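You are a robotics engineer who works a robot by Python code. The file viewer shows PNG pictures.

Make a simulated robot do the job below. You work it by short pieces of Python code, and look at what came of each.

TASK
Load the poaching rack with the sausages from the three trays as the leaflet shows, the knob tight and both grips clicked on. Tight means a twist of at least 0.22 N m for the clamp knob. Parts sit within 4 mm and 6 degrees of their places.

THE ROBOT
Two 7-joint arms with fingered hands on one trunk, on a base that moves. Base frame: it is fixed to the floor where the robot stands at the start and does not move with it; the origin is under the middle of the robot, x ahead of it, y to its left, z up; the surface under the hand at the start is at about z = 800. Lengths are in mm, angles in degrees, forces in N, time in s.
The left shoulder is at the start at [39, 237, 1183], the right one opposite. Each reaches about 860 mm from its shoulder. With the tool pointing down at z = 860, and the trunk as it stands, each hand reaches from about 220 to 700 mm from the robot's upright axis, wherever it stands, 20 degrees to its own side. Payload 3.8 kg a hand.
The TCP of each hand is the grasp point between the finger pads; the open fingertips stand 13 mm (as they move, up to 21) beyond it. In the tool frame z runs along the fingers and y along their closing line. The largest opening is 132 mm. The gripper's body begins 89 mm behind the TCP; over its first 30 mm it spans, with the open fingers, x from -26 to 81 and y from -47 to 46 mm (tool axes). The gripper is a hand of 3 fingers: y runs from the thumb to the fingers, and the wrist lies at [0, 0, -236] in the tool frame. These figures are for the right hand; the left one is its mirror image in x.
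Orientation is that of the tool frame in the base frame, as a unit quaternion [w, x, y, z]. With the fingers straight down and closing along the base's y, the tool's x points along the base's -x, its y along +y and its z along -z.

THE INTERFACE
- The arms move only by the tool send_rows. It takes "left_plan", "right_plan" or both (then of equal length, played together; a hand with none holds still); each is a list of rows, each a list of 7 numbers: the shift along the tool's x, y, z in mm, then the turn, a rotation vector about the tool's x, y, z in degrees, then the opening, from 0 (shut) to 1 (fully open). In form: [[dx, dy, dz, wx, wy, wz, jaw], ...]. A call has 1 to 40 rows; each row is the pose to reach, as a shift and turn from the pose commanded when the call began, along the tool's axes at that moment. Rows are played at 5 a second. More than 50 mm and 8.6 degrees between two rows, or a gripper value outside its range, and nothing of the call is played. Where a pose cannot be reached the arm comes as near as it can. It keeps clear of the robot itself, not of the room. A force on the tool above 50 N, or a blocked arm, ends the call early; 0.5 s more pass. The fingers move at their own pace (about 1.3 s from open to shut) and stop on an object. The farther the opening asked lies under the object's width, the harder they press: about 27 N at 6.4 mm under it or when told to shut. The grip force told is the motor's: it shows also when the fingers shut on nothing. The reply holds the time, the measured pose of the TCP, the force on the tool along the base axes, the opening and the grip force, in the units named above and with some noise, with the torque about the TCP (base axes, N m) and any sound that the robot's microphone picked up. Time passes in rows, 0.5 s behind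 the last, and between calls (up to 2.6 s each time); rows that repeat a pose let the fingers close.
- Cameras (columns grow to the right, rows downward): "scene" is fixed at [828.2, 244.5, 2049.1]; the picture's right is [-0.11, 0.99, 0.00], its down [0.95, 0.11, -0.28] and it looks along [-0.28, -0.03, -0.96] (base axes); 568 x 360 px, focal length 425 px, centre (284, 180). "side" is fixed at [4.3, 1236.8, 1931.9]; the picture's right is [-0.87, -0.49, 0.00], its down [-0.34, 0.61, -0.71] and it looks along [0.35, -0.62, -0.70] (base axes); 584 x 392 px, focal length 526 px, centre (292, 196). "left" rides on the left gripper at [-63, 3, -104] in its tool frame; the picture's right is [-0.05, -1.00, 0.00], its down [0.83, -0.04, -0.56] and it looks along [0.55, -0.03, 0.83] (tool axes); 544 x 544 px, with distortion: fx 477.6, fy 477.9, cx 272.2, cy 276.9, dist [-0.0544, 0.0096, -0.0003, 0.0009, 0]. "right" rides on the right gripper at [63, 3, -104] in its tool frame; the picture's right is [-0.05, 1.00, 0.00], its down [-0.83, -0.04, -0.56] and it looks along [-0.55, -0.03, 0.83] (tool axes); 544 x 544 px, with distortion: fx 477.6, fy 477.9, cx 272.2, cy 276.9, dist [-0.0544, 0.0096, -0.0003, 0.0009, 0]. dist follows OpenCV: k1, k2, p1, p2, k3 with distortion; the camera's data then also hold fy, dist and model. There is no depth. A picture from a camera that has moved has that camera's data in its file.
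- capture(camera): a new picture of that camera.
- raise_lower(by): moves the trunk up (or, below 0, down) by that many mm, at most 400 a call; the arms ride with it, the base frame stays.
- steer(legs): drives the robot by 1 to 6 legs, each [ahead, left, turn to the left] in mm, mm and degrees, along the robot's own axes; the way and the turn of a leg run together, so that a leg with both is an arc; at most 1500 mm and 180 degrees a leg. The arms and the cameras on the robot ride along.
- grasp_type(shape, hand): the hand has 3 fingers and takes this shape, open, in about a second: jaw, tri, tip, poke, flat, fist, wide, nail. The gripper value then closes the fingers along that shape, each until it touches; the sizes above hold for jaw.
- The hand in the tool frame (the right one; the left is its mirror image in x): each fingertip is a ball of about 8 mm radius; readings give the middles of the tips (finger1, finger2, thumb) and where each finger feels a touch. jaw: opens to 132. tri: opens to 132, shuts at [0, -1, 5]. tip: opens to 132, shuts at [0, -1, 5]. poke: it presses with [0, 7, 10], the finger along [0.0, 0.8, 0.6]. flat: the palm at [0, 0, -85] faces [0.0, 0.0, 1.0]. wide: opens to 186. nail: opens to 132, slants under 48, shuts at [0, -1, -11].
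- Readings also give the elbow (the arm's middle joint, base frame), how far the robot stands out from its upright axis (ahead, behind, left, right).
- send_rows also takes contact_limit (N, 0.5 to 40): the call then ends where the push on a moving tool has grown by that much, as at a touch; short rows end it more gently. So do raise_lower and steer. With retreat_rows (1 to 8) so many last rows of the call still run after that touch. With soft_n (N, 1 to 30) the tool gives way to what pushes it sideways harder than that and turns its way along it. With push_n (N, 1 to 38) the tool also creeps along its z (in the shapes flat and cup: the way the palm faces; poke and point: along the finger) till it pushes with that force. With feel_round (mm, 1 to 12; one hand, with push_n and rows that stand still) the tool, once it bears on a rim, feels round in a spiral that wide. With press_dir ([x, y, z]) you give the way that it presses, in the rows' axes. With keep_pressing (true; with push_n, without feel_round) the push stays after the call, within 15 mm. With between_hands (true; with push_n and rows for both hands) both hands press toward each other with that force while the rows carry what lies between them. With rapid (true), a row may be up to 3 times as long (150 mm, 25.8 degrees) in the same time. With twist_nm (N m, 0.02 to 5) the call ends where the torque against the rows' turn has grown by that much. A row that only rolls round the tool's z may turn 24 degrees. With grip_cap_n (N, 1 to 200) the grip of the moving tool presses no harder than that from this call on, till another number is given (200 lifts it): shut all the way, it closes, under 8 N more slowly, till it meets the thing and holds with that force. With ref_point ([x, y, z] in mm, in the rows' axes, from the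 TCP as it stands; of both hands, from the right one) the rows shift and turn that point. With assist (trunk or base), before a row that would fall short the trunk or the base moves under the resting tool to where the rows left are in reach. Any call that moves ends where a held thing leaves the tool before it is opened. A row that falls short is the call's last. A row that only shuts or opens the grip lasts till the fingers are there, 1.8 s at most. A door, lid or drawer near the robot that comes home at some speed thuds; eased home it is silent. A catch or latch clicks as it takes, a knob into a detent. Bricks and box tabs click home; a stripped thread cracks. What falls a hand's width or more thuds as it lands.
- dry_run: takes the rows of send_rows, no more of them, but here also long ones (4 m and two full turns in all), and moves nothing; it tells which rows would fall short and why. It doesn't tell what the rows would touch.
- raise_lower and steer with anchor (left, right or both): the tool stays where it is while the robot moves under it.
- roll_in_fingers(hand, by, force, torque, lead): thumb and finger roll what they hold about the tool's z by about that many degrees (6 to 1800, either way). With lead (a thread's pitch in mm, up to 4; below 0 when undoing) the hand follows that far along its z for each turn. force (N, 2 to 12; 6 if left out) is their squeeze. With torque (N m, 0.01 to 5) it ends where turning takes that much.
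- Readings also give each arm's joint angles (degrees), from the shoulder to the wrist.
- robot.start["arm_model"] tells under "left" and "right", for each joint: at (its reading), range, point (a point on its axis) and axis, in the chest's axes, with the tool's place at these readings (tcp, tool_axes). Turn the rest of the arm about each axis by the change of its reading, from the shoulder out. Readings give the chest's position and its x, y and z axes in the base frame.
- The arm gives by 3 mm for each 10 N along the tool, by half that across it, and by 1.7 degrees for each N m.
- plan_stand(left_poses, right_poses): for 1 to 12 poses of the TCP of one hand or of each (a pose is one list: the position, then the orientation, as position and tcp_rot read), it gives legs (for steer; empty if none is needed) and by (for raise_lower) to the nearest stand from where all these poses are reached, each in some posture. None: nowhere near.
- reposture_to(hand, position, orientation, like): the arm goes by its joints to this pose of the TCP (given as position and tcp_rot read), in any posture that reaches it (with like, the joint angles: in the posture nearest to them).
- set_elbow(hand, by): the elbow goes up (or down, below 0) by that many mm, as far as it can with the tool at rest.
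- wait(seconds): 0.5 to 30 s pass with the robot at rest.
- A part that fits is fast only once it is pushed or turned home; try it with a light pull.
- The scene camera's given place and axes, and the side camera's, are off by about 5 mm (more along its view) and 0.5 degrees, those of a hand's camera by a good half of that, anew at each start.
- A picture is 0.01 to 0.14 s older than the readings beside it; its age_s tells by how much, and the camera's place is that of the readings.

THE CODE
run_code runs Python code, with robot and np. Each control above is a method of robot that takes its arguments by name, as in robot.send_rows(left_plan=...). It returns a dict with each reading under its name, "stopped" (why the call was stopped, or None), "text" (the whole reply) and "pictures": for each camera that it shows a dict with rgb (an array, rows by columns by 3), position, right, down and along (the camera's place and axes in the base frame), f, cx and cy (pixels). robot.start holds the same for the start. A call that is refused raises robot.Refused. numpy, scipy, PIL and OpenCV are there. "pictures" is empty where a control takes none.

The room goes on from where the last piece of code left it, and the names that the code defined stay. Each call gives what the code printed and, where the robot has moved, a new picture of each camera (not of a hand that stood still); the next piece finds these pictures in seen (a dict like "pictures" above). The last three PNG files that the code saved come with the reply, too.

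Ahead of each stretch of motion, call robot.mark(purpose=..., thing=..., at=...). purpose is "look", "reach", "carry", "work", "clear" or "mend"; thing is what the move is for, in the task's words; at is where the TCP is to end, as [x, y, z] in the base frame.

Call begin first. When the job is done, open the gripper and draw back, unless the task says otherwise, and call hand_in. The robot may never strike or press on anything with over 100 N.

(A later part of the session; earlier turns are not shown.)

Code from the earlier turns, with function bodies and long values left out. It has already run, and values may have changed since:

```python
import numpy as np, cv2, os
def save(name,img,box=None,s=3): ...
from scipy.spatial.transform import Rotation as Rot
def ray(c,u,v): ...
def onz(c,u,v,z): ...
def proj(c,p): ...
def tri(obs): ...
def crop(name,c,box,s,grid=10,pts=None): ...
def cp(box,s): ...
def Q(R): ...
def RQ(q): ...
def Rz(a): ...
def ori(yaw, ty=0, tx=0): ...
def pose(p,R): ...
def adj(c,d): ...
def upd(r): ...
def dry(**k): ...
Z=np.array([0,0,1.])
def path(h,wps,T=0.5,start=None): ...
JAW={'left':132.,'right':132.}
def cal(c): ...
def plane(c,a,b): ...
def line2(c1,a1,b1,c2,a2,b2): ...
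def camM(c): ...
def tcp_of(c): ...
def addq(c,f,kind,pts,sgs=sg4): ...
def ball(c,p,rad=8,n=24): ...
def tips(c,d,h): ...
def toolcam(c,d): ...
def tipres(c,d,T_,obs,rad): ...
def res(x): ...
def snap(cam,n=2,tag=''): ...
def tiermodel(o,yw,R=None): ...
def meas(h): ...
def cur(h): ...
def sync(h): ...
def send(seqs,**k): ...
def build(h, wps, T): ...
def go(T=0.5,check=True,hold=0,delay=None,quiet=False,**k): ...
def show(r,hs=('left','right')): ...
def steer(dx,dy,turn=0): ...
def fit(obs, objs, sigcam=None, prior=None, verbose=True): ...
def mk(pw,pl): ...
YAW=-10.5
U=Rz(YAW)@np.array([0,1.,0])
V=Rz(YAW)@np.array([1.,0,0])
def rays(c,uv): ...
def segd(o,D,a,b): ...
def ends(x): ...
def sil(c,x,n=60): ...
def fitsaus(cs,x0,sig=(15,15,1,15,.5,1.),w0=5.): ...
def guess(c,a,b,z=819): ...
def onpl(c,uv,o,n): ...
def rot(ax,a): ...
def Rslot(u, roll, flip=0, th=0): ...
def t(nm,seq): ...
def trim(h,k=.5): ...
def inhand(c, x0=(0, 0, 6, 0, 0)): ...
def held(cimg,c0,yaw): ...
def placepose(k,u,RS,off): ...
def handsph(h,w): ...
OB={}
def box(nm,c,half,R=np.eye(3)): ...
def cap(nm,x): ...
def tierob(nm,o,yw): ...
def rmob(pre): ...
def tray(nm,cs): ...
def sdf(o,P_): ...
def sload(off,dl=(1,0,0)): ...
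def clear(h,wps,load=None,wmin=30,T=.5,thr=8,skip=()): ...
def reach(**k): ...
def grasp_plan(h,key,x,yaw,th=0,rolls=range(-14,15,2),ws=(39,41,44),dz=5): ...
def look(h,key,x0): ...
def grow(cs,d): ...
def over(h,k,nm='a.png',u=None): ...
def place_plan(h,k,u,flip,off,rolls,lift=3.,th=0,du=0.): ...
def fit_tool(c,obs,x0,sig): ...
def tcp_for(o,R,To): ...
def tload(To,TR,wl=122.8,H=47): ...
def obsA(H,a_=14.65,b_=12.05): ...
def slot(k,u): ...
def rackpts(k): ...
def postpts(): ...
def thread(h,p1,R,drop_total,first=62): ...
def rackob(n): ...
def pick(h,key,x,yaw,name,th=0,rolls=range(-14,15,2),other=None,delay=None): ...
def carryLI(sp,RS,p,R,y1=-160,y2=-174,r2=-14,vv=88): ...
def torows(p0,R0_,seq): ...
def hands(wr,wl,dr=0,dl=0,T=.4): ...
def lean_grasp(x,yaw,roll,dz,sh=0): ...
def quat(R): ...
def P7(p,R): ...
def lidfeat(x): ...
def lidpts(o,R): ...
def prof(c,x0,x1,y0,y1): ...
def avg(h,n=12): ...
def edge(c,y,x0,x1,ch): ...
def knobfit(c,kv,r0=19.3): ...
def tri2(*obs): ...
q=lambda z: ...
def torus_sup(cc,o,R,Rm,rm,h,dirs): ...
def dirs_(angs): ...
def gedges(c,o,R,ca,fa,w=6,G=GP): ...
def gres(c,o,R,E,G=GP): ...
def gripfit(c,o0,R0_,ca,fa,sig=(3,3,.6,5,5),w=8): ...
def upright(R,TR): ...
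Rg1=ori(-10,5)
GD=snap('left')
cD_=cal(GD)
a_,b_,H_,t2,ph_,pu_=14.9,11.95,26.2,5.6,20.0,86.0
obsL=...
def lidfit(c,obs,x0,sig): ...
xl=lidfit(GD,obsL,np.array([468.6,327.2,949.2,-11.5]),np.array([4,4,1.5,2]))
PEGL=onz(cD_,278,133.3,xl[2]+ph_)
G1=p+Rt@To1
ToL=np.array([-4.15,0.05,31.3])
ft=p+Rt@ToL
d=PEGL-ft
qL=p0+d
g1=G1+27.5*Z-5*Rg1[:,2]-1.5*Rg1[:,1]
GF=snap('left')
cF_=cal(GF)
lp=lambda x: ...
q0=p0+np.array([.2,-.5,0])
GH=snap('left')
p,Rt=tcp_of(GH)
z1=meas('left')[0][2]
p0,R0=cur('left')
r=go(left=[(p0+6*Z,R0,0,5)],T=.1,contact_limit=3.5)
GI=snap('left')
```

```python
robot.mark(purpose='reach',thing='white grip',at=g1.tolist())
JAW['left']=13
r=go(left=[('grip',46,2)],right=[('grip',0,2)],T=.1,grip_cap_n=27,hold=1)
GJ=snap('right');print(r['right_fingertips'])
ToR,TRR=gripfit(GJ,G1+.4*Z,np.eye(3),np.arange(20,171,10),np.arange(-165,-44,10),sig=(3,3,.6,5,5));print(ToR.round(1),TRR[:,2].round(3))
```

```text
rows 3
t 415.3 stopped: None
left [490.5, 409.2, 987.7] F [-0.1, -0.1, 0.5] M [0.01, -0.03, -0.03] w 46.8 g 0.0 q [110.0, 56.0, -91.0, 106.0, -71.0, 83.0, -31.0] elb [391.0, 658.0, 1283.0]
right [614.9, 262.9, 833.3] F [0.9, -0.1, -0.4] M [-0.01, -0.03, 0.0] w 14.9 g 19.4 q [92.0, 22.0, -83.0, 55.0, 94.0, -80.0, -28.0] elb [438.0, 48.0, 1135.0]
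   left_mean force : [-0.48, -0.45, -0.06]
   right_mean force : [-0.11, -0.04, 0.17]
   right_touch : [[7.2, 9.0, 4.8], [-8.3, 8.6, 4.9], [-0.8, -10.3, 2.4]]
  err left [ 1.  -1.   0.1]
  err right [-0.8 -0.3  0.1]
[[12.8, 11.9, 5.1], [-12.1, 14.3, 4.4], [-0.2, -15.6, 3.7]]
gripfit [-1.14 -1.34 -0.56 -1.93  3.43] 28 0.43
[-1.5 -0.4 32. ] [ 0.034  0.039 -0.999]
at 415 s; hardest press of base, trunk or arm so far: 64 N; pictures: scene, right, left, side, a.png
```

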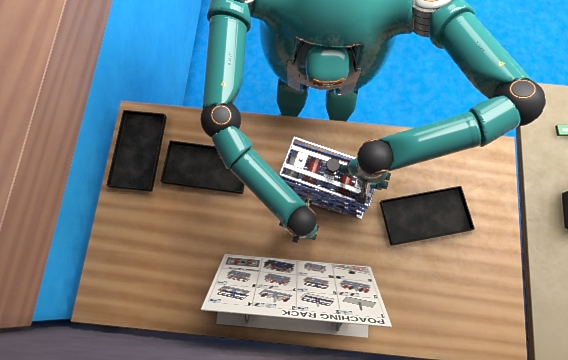

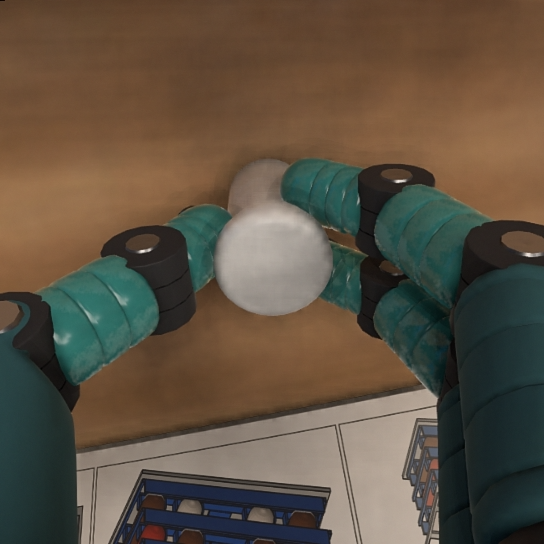

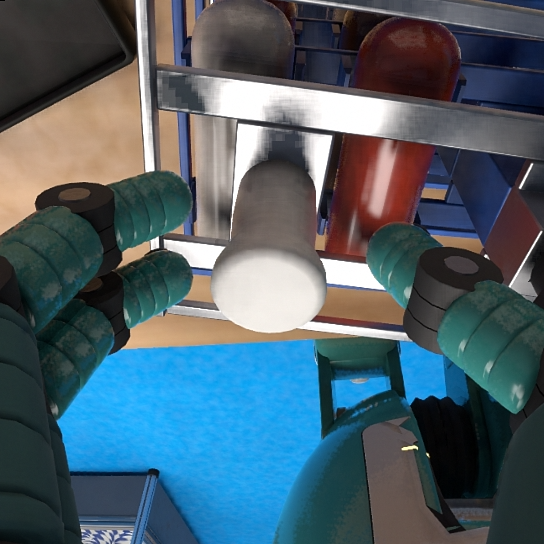

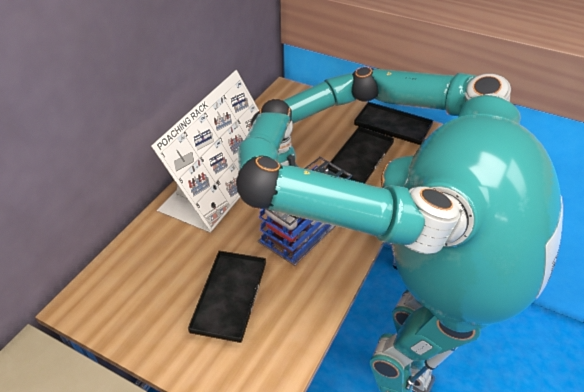

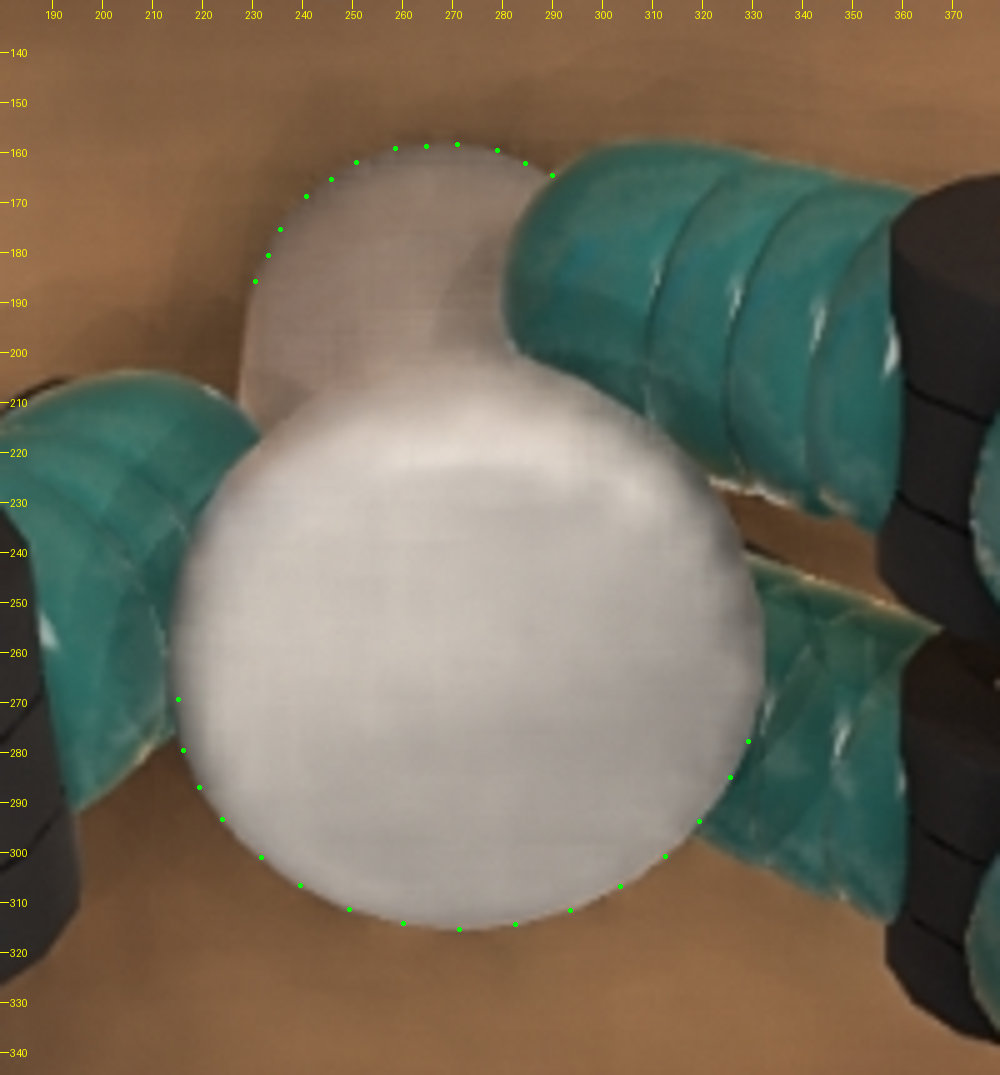

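```python
OB.pop('grip1');box('gripL',[489,412,980],[14,14,24])
PEGR=np.array([448.6,244.2,969.5]);RR=upright(ori(-12,2),TRR);hr=PEGR+34*Z-RR@ToR
GR=np.array([[*(ToR+TRR[:,2]*h_),12 if h_<35 else 14] for h_ in(10,22,38)])
p0,R0=cur('right')
wr=[(p0+np.array([4,0,60]),R0,0,140),(np.array([590,240,1030.]),RR,0),(hr+np.array([30,-5,12]),RR,0),(hr,RR,0,110)]
p0,R0=cur('left')
wl=[(p0+48*Z,R0,48,90),(np.array([470,520,1060.]),ori(-5,3),55),(np.array([430,610,1040.]),ori(0),60)]
m1=clear('left',wl,None,T=.4,thr=30,skip=('table','T1','T0','s0','s1'));m2=clear('right',wr,GR,T=.4,thr=40,skip=('table','T1','T0','s0','s1'))
assert m1>1 and m2>15 and reach(right=wr,left=wl) and hands(wr,wl)>30
robot.mark(purpose='carry',thing='white grip',at=(hr-48*Z).tolist())
r=go(right=wr,left=wl,T=.4,hold=1)
GK=snap('right');cK=cal(GK)
crop('b.png',GK,(200,20,544,260),3.2,10,proj(cK,PEGR))
```

```text
clear 10 rows [(6.0, 'hand', 'gripL', 1), (7.9, 'hand', 'knobon', 1), (17.4, 'hand', 'lid', 1), (20.5, 'hand', 'peg1', 1), (23.8, 'hand', 'post', 1), (26.1, 'hand', 'lidhub', 1)]
clear 12 rows [(24.0, 'hand', 'lid', 1), (28.8, 'hand', 'T2 wall1', 1), (30.2, 'load', 'peg-1', 12), (33.9, 'hand', 's2RI', 1)]
every row is in reach
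hands apart 84
rows 13
t 418.1 stopped: None
left [430.9, 609.3, 1041.1] F [0.3, 0.1, 0.2] M [0.01, 0.03, 0.02] w 59.5 g 0.0 q [109.0, 99.0, -88.0, 124.0, -72.0, 85.0, -44.0] elb [207.0, 807.0, 1291.0]
right [447.3, 246.1, 1036.5] F [-0.8, 0.4, -0.6] M [-0.03, -0.01, -0.01] w 14.4 g 18.5 q [106.0, 47.0, -72.0, 111.0, 105.0, -89.0, 10.0] elb [416.0, -61.0, 1262.0]
   right_touch : [[8.0, 8.4, 4.8], [-8.5, 10.0, 4.7], [-1.4, -10.2, 3.1]]
  err left [ 0.9 -0.7  1.1]
  err right [-0.7  2.7  1. ]
at 418 s; hardest press of base, trunk or arm so far: 64 N; pictures: scene, right, left, side, b.png
```

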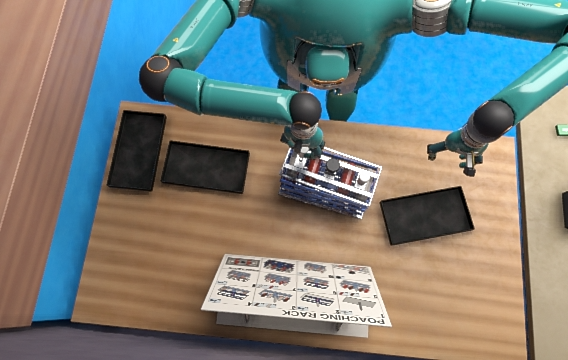

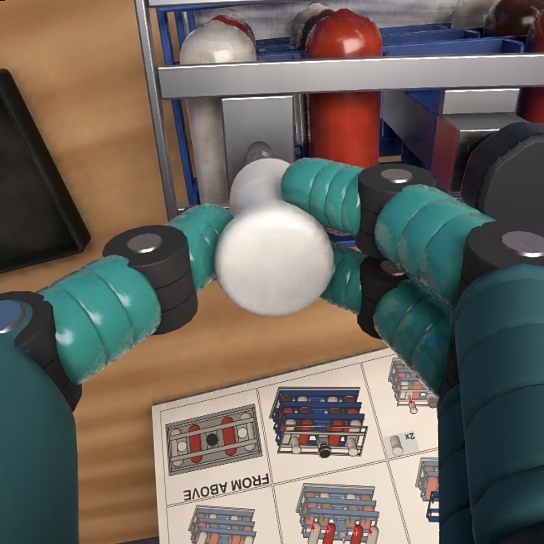

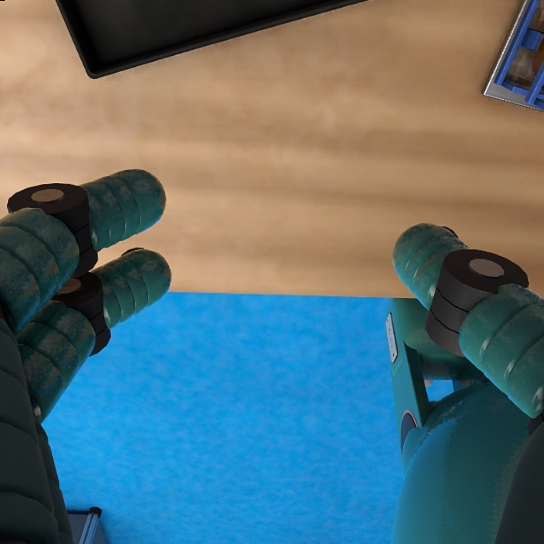

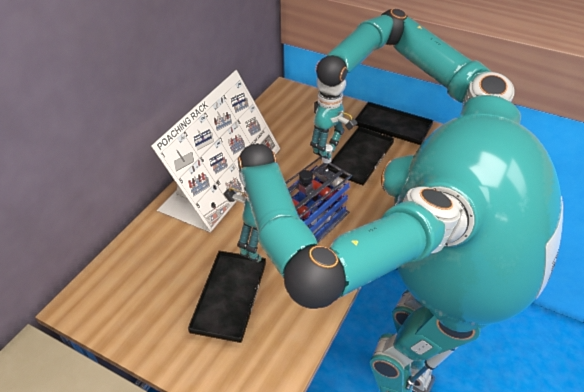

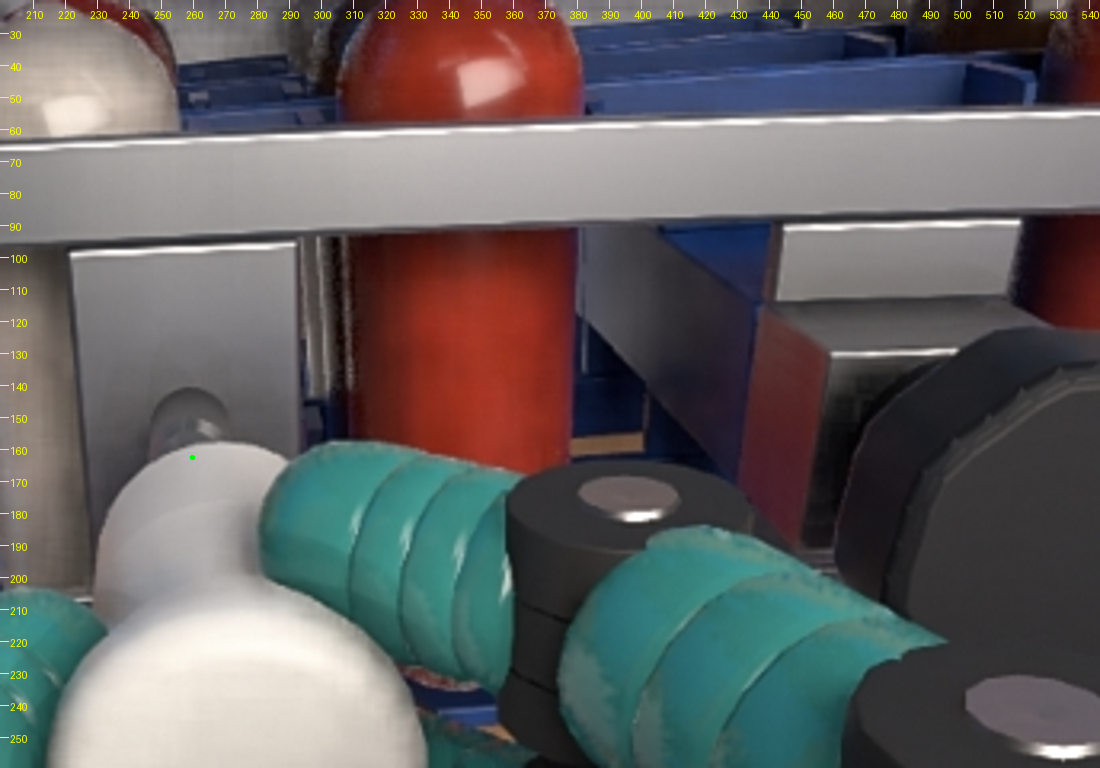

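```python
obsR=[((-21,-99.3,t2),(221,98.5)),((-21,-73,t2),(292.3,95.3)),((-21,-a_+.4,t2),(444,90.5)),((-21,a_-.4,t2),(518,88.7)),((-b_,-a_+.4,t2),(442.5,113.3)),((-b_+.4,-a_+.4,H_),(459,130)),((-5,-pu_,t2),(258.5,140.3)),((-5,-pu_,ph_-1.2),(259.5,150))]
xr=lidfit(GK,obsR,np.array([469,327.8,949.5,-13.6]),np.array([4,4,1.5,1]))
PEGR=xr[:3]+Rz(xr[3])@np.array([0,-pu_,ph_]);print(PEGR.round(1),proj(cK,PEGR))
p,Rt=tcp_of(GK)
To2,TR2=gripfit(GK,p+Rt@ToR,Rt@TRR,np.arange(20,171,10),np.arange(-165,-44,10),sig=(1,1,.4,2,2),w=4);print(To2.round(1),(Rt@TR2)[:,2].round(3));ft=p+Rt@To2;d=PEGR-ft;print('foot',ft.round(1),'need',d.round(1))
```

```text
lid [467.94 327.97 951.18 -13.14] [ 1.2  0.8 -1.7  1.   0.1  0.2  0.2 -0.1 -2.4  2.   1.1 -1.   0.6 -1.3 -0.8 -1.2 -0.3  0.   1.1  0.5]
[448.4 244.2 971.2] [[259.6345395 163.2262595]]
gripfit [-0.14  0.24 -0.14 -0.13  0.51] 28 0.48
[-1.3 -0.2 32.1] [0.013 0.011 1.   ]
foot [ 447.9  247.1 1004.7] need [  0.4  -2.9 -33.5]
at 418 s; hardest press of base, trunk or arm so far: 64 N; pictures: a.png
```

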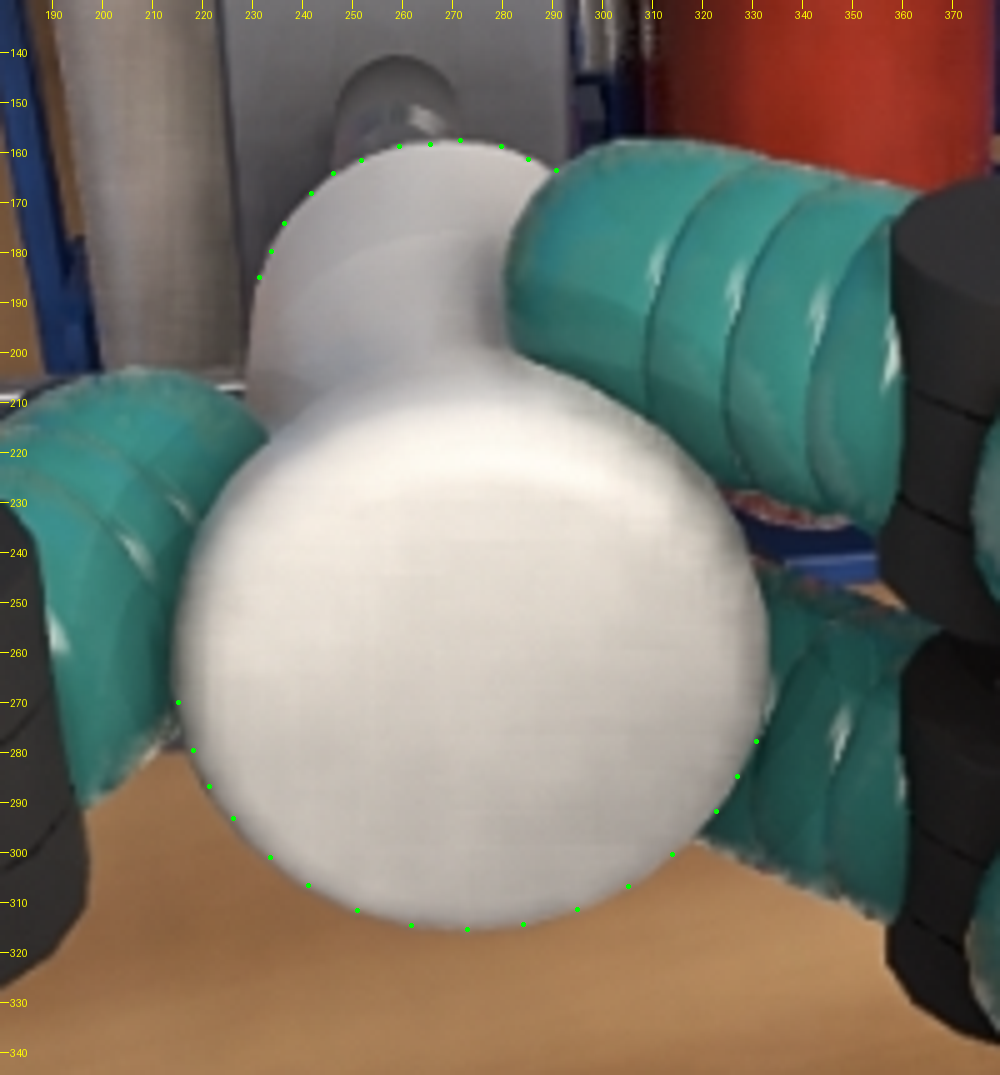

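```python
ToR,TRR=To2,TR2
p0,R0=cur('right');qR=p0+d
r=go(right=[(qR+5*Z,R0,0,40)],T=.3)
GL_=snap('right');cL=cal(GL_);p,Rt=tcp_of(GL_);print('foot',(p+Rt@ToR).round(1),PEGR.round(1))
crop('b.png',GL_,(200,40,544,280),3.2,10,proj(cL,np.array([xr[:3]+Rz(xr[3])@np.array(l,float) for l,uv in obsR])))
```

```text
rows 6
t 419.8 stopped: None
right [448.9, 242.2, 1008.1] F [0.2, -0.4, -0.2] M [0.0, -0.01, -0.01] w 14.4 g 18.8 q [103.0, 46.0, -74.0, 112.0, 102.0, -87.0, 10.0] elb [416.0, -63.0, 1246.0]
   right_touch : [[8.4, 8.7, 5.3], [-8.1, 9.9, 5.1], [-0.6, -9.7, 2.8]]
  err right [0.4 1.7 1.1]
foot [448.1 243.5 975.2] [448.4 244.2 971.2]
at 420 s; hardest press of base, trunk or arm so far: 64 N; pictures: scene, right, side, b.png
```

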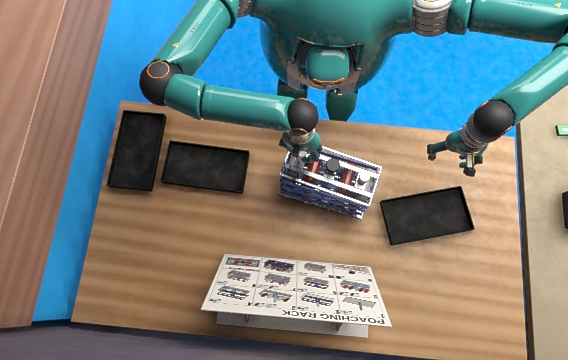

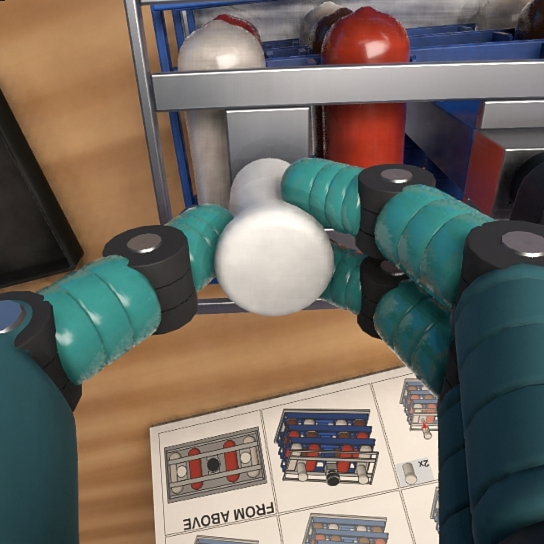

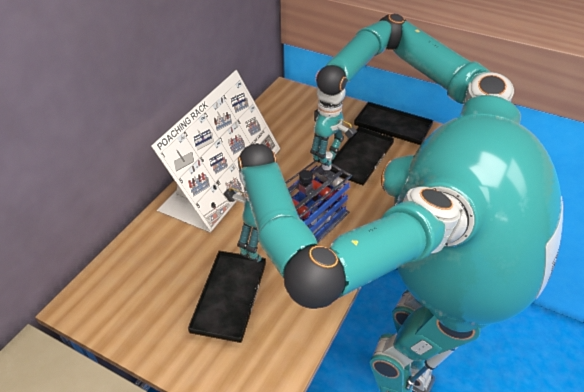

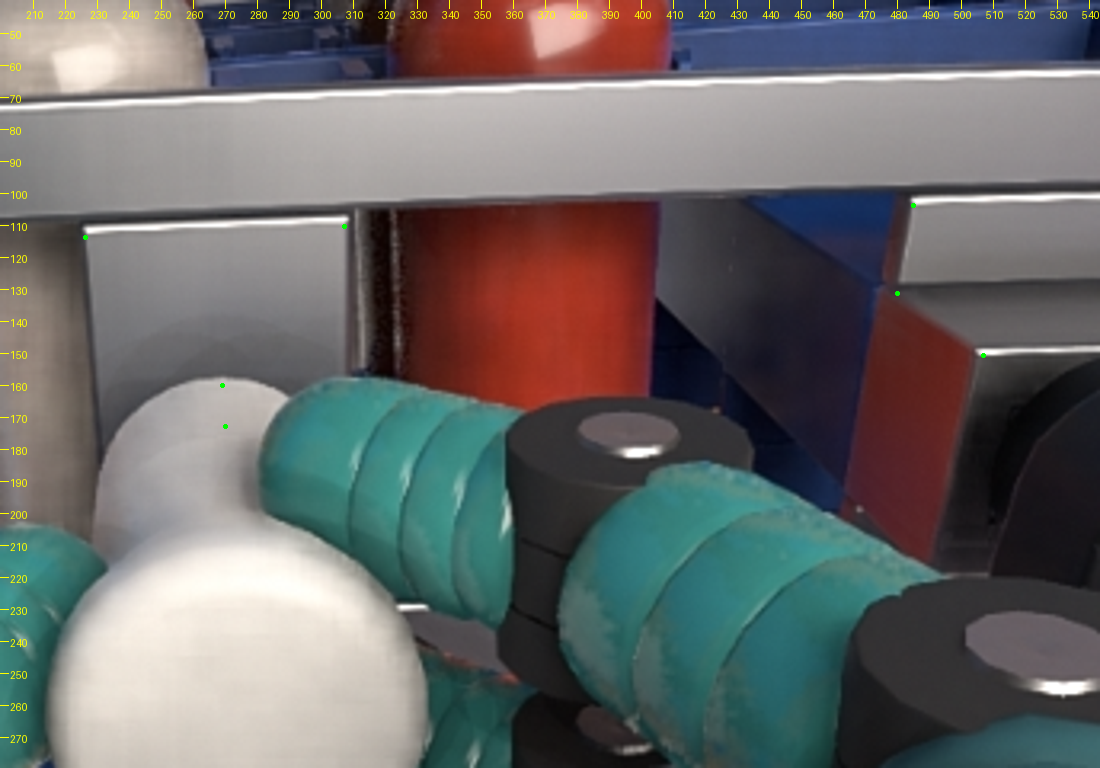

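```python
robot.mark(purpose='work',thing='white grip',at=(qR-15*Z).tolist())
p0,R0=cur('right');q0=p0+np.array([-.2,.6,0])
r=go(right=[(q0-3*Z,R0,0,15),(q0-26*Z,R0,0,12)],T=.1,contact_limit=8)
GM=snap('right');p,Rt=tcp_of(GM);print('foot',(p+Rt@ToR).round(1),PEGR.round(1))
crop('b.png',GM,(180,80,400,340),4,10)
```

```text
rows 12
t 422.7 stopped: stopped in row 12 (right hand): the force on the tool changed by as much as was asked; the commanded pose now lies on the row's line, as far along as the tool got
right [448.3, 243.5, 988.3] F [0.5, -0.3, 1.6] M [-0.03, 0.01, 0.02] w 14.2 g 27.6 q [101.0, 46.0, -75.0, 113.0, 99.0, -85.0, 11.0] elb [417.0, -62.0, 1233.0]
   right_touch : [[8.0, 8.1, 4.9], [-7.6, 9.3, 5.1], [-1.4, -9.9, 3.9]]
   heard : snap
   stopped in row 12 (right hand) : the force on the tool changed by as much as was asked; the commanded pose now lies on the row's line, as far along as the tool got
  err right [0. 0. 0.]
foot [446.6 243.5 955.7] [448.4 244.2 971.2]
at 423 s; hardest press of base, trunk or arm so far: 64 N; pictures: scene, right, side, b.png
```

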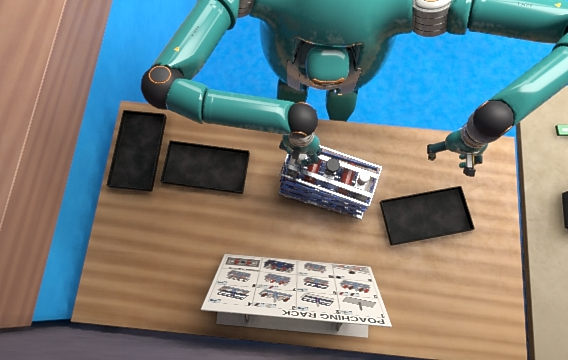

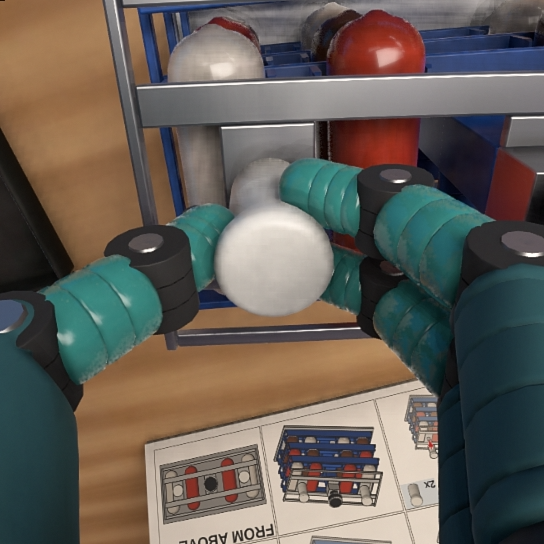

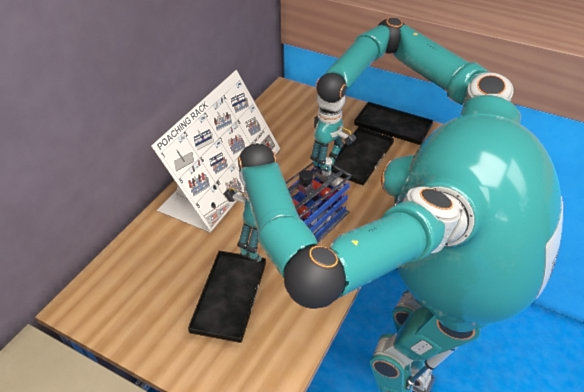

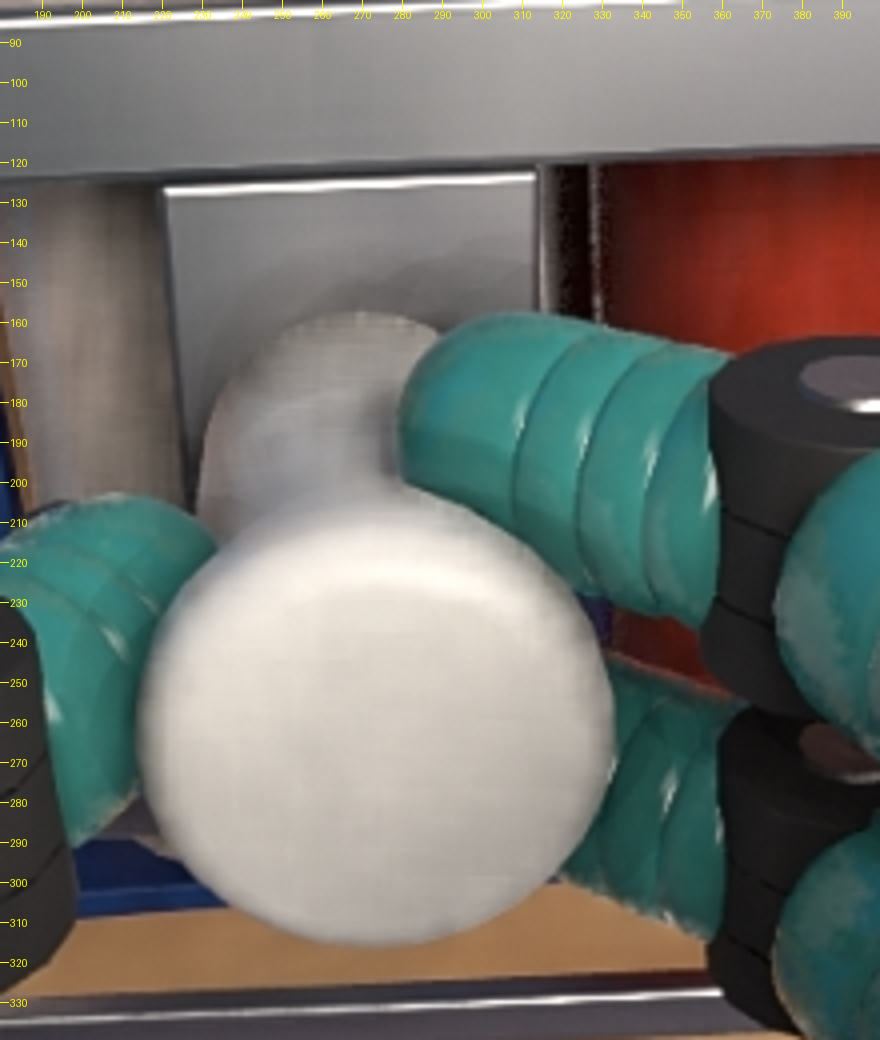

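```python
p0,R0=cur('right');z1=meas('right')[0][2]
r=go(right=[(p0+6*Z,R0,0,5)],T=.1,contact_limit=5);print(z1,meas('right')[0][2])
GN=snap('right');crop('b.png',GN,(180,80,400,340),4,10)
```

```text
rows 7
t 424.1 stopped: stopped in row 4 (right hand): the force on the tool changed by as much as was asked; the commanded pose now lies on the row's line, as far along as the tool got
right [448.3, 243.4, 988.4] F [-0.4, 2.2, -1.0] M [0.06, 0.02, -0.01] w 14.1 g 26.9 q [101.0, 46.0, -74.0, 113.0, 99.0, -85.0, 11.0] elb [418.0, -61.0, 1233.0]
   right_touch : [[8.0, 7.8, 5.2], [-8.5, 10.8, 4.6], [-0.2, -9.4, 2.9]]
   stopped in row 4 (right hand) : the force on the tool changed by as much as was asked; the commanded pose now lies on the row's line, as far along as the tool got
  err right [0. 0. 0.]
988.0560281714676 988.4
at 424 s; hardest press of base, trunk or arm so far: 64 N; pictures: scene, side, b.png
```

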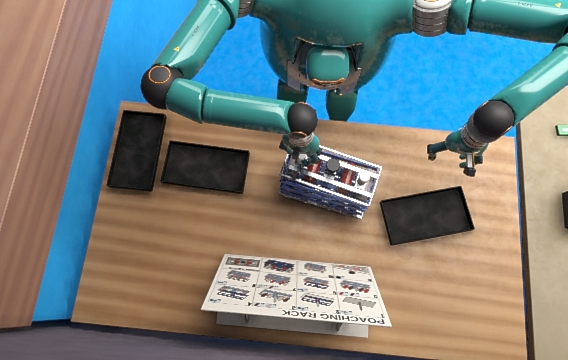

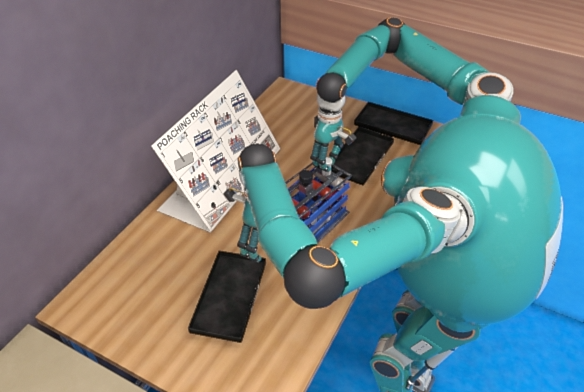

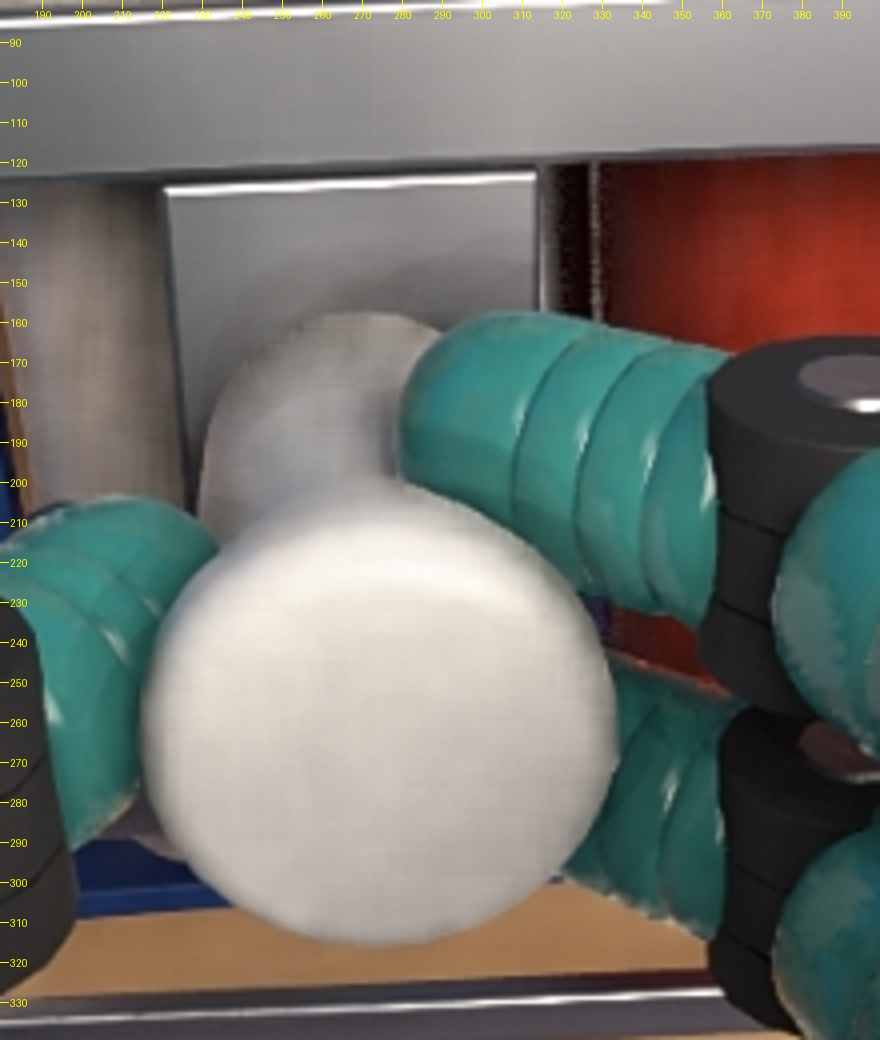

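```python
JAW['right']=14;p0,R0=cur('right');box('gripR',[448,244,980],[14,14,24])
end=np.array([430,60,1050.])
wr=[('grip',46,1),(p0+48*Z,R0,48,90),(np.array([440,170,1060.]),ori(15),80),(end,ori(62,-8),120)]
m=clear('right',wr[1:],None,T=.4,thr=30,skip=('table','T1','T0','s0','s1','gripR'),wmin=46);assert m>3 and reach(right=wr)
robot.mark(purpose='clear',thing='poaching rack',at=end.tolist())
r=go(right=wr,T=.4,hold=1)
FA_=snap('right');sc=snap('scene');sd=snap('side')
crop('a.png',FA_,(60,130,520,500),2.4,20);crop('b.png',sc,(265,125,395,230),8,10);crop('c.png',sd,(245,145,365,275),8,10)
```

```text
clear 15 rows [(12.2, 'hand', 'knobon', 1), (18.6, 'hand', 'lid', 1), (19.3, 'hand', 'peg-1', 1)]
every row is in reach
rows 17
t 428.8 stopped: None
right [430.5, 60.4, 1049.3] F [0.8, -1.0, 0.3] M [0.03, 0.01, 0.02] w 118.4 g 0.1 q [87.0, 85.0, -55.0, 130.0, 107.0, -87.0, -84.0] elb [278.0, -232.0, 1247.0]
  err right [ 0.5  0.4 -0.7]
at 429 s; hardest press of base, trunk or arm so far: 64 N; pictures: scene, right, side, a.png, b.png, c.png
```

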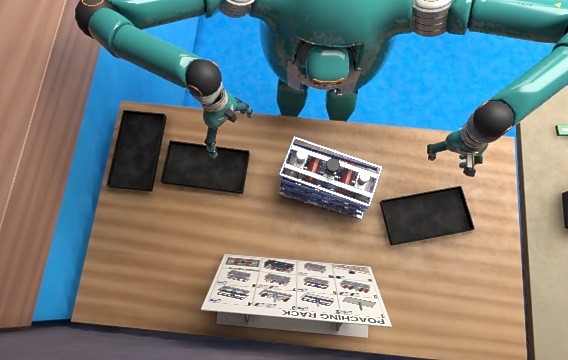

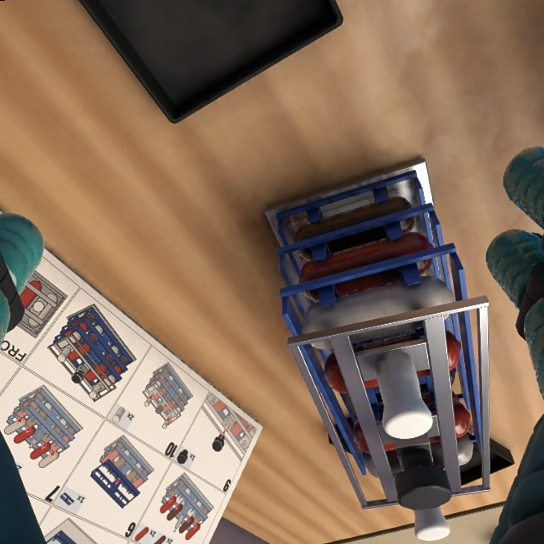

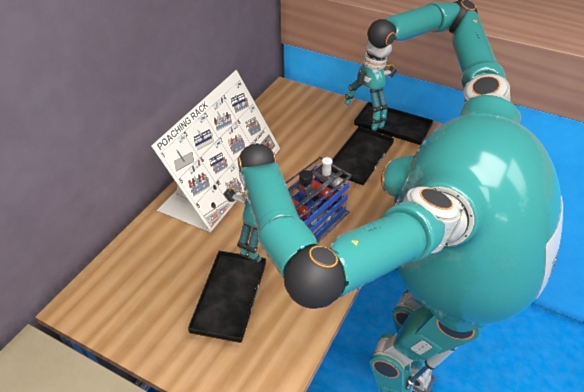

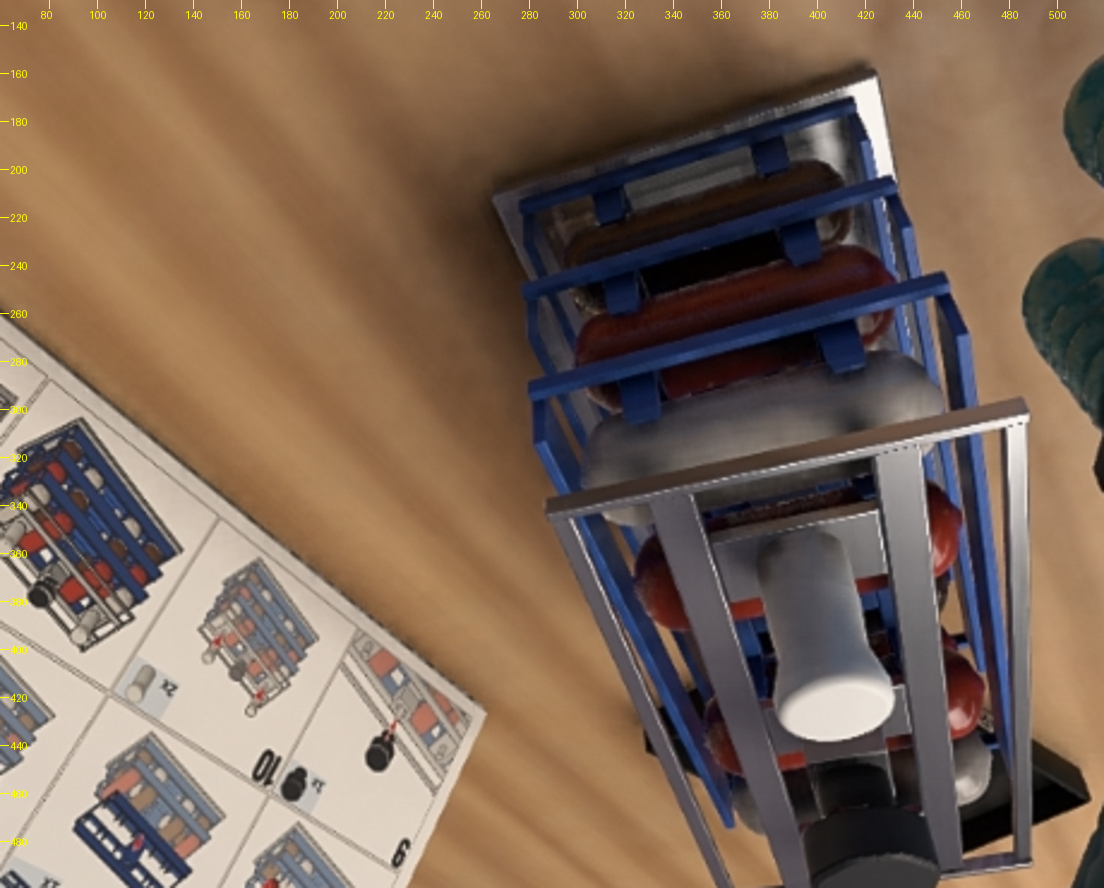

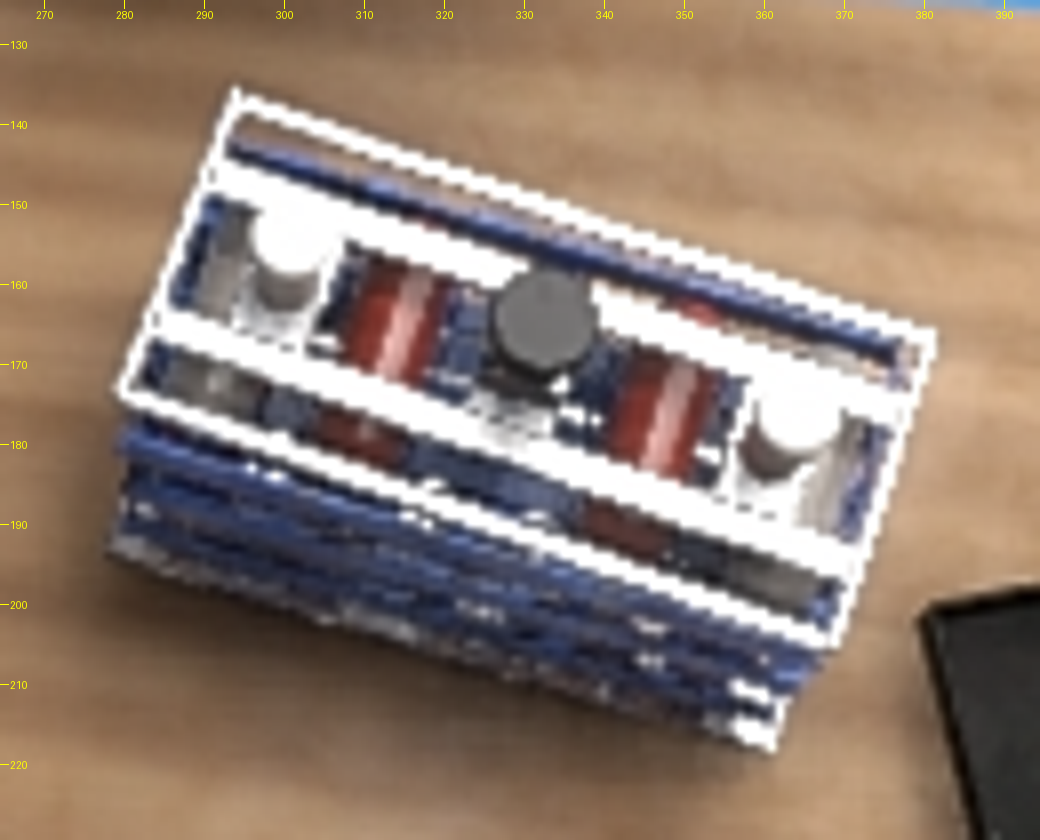

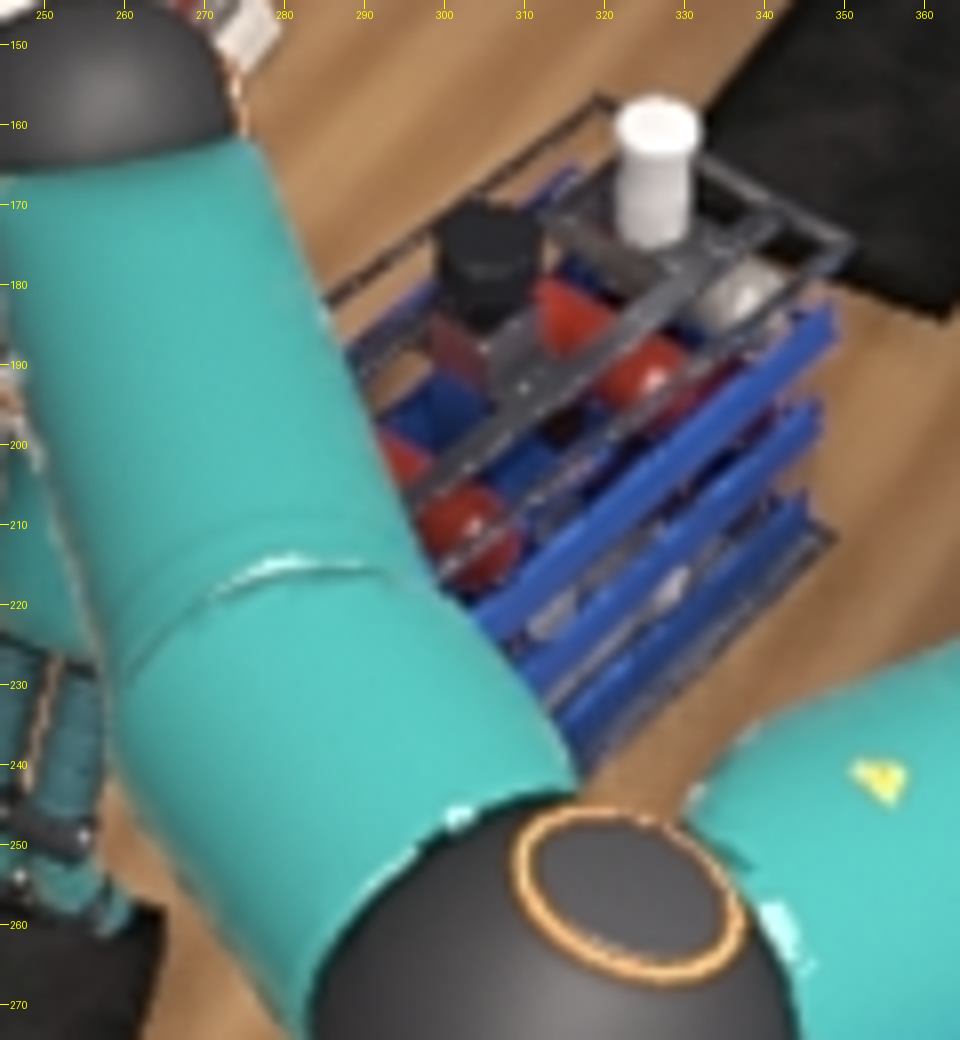

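```python
cc=cal(FA_)
for nm,u1,u2,z in(('plate',(265,213),(425,161.5),808),('tier1',(276,216),(415,173),813),('tier2',(278,251),(432,206.5),861),('tier3',(280,291.5),(454,246),909),('lid',(288,343),(487,301.5),956)):
    a1,a2=onz(cc,*u1,z),onz(cc,*u2,z);m_=(a1+a2)/2-np.r_[468.5,328,0];dd=a1-a2
    print(nm,'yaw %.1f width %.1f  v %.1f u %.1f'%(np.degrees(np.arctan2(dd[1],dd[0])),np.linalg.norm(dd),m_@V,m_@U))
pts=np.concatenate([sil(cc,np.r_[slot(k,u),YAW,16.5,35.3])[0] for k,u in((0,-101),(1,-101),(2,-101),(2,-48))])
crop('a.png',FA_,(255,145,505,420),4.2,20,pts)
```

```text
plate yaw -9.9 width 135.3  v 1.5 u -129.8
tier1 yaw -10.5 width 116.7  v 2.0 u -126.2
tier2 yaw -10.7 width 116.5  v 0.7 u -126.2
tier3 yaw -11.3 width 116.7  v -1.2 u -128.1
lid yaw -13.6 width 117.3  v -5.8 u -125.5
at 429 s; hardest press of base, trunk or arm so far: 64 N; pictures: a.png
```

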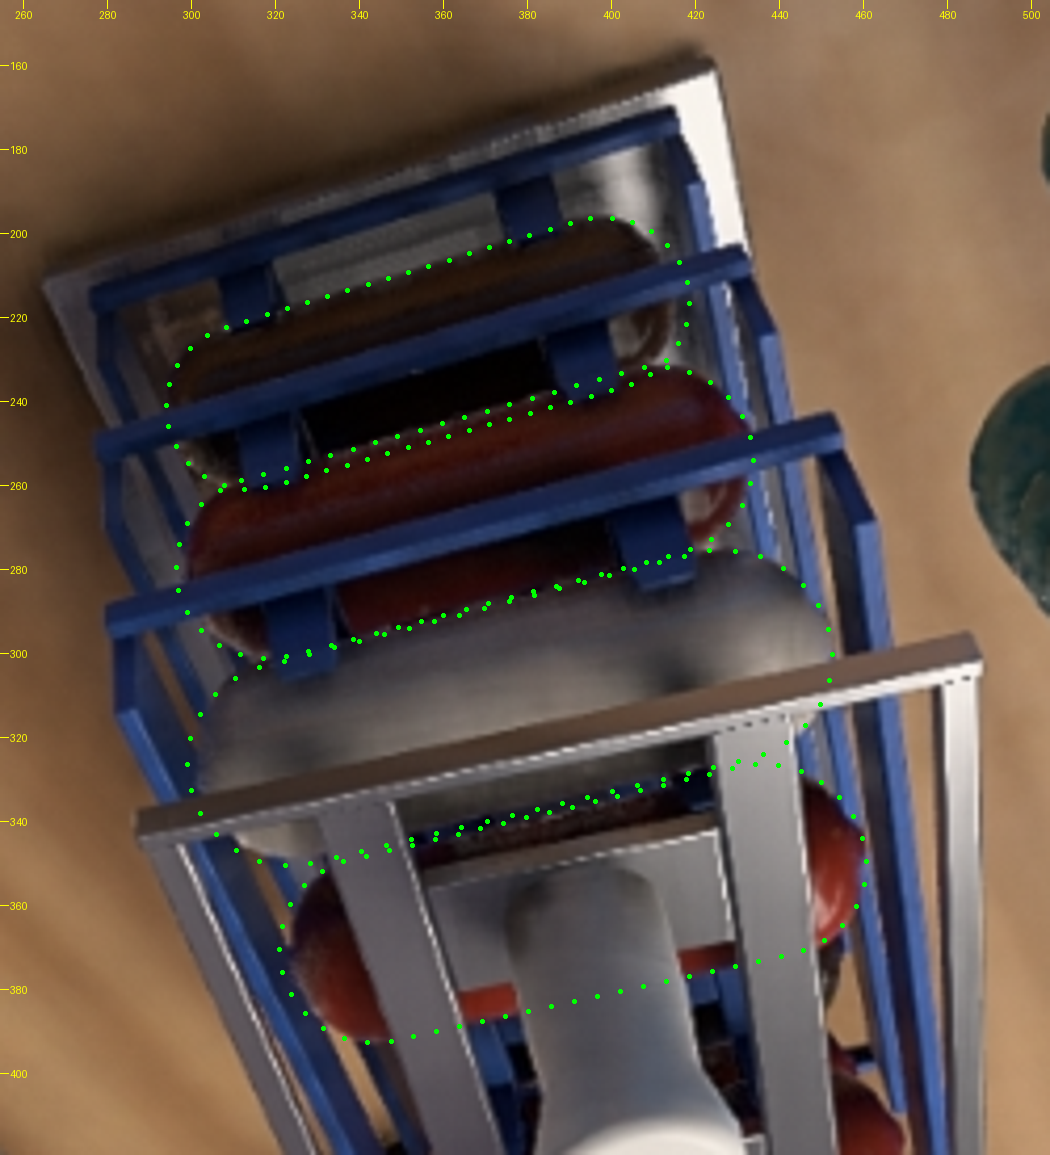

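Request:
hand_in()

```text
Handed in.
```

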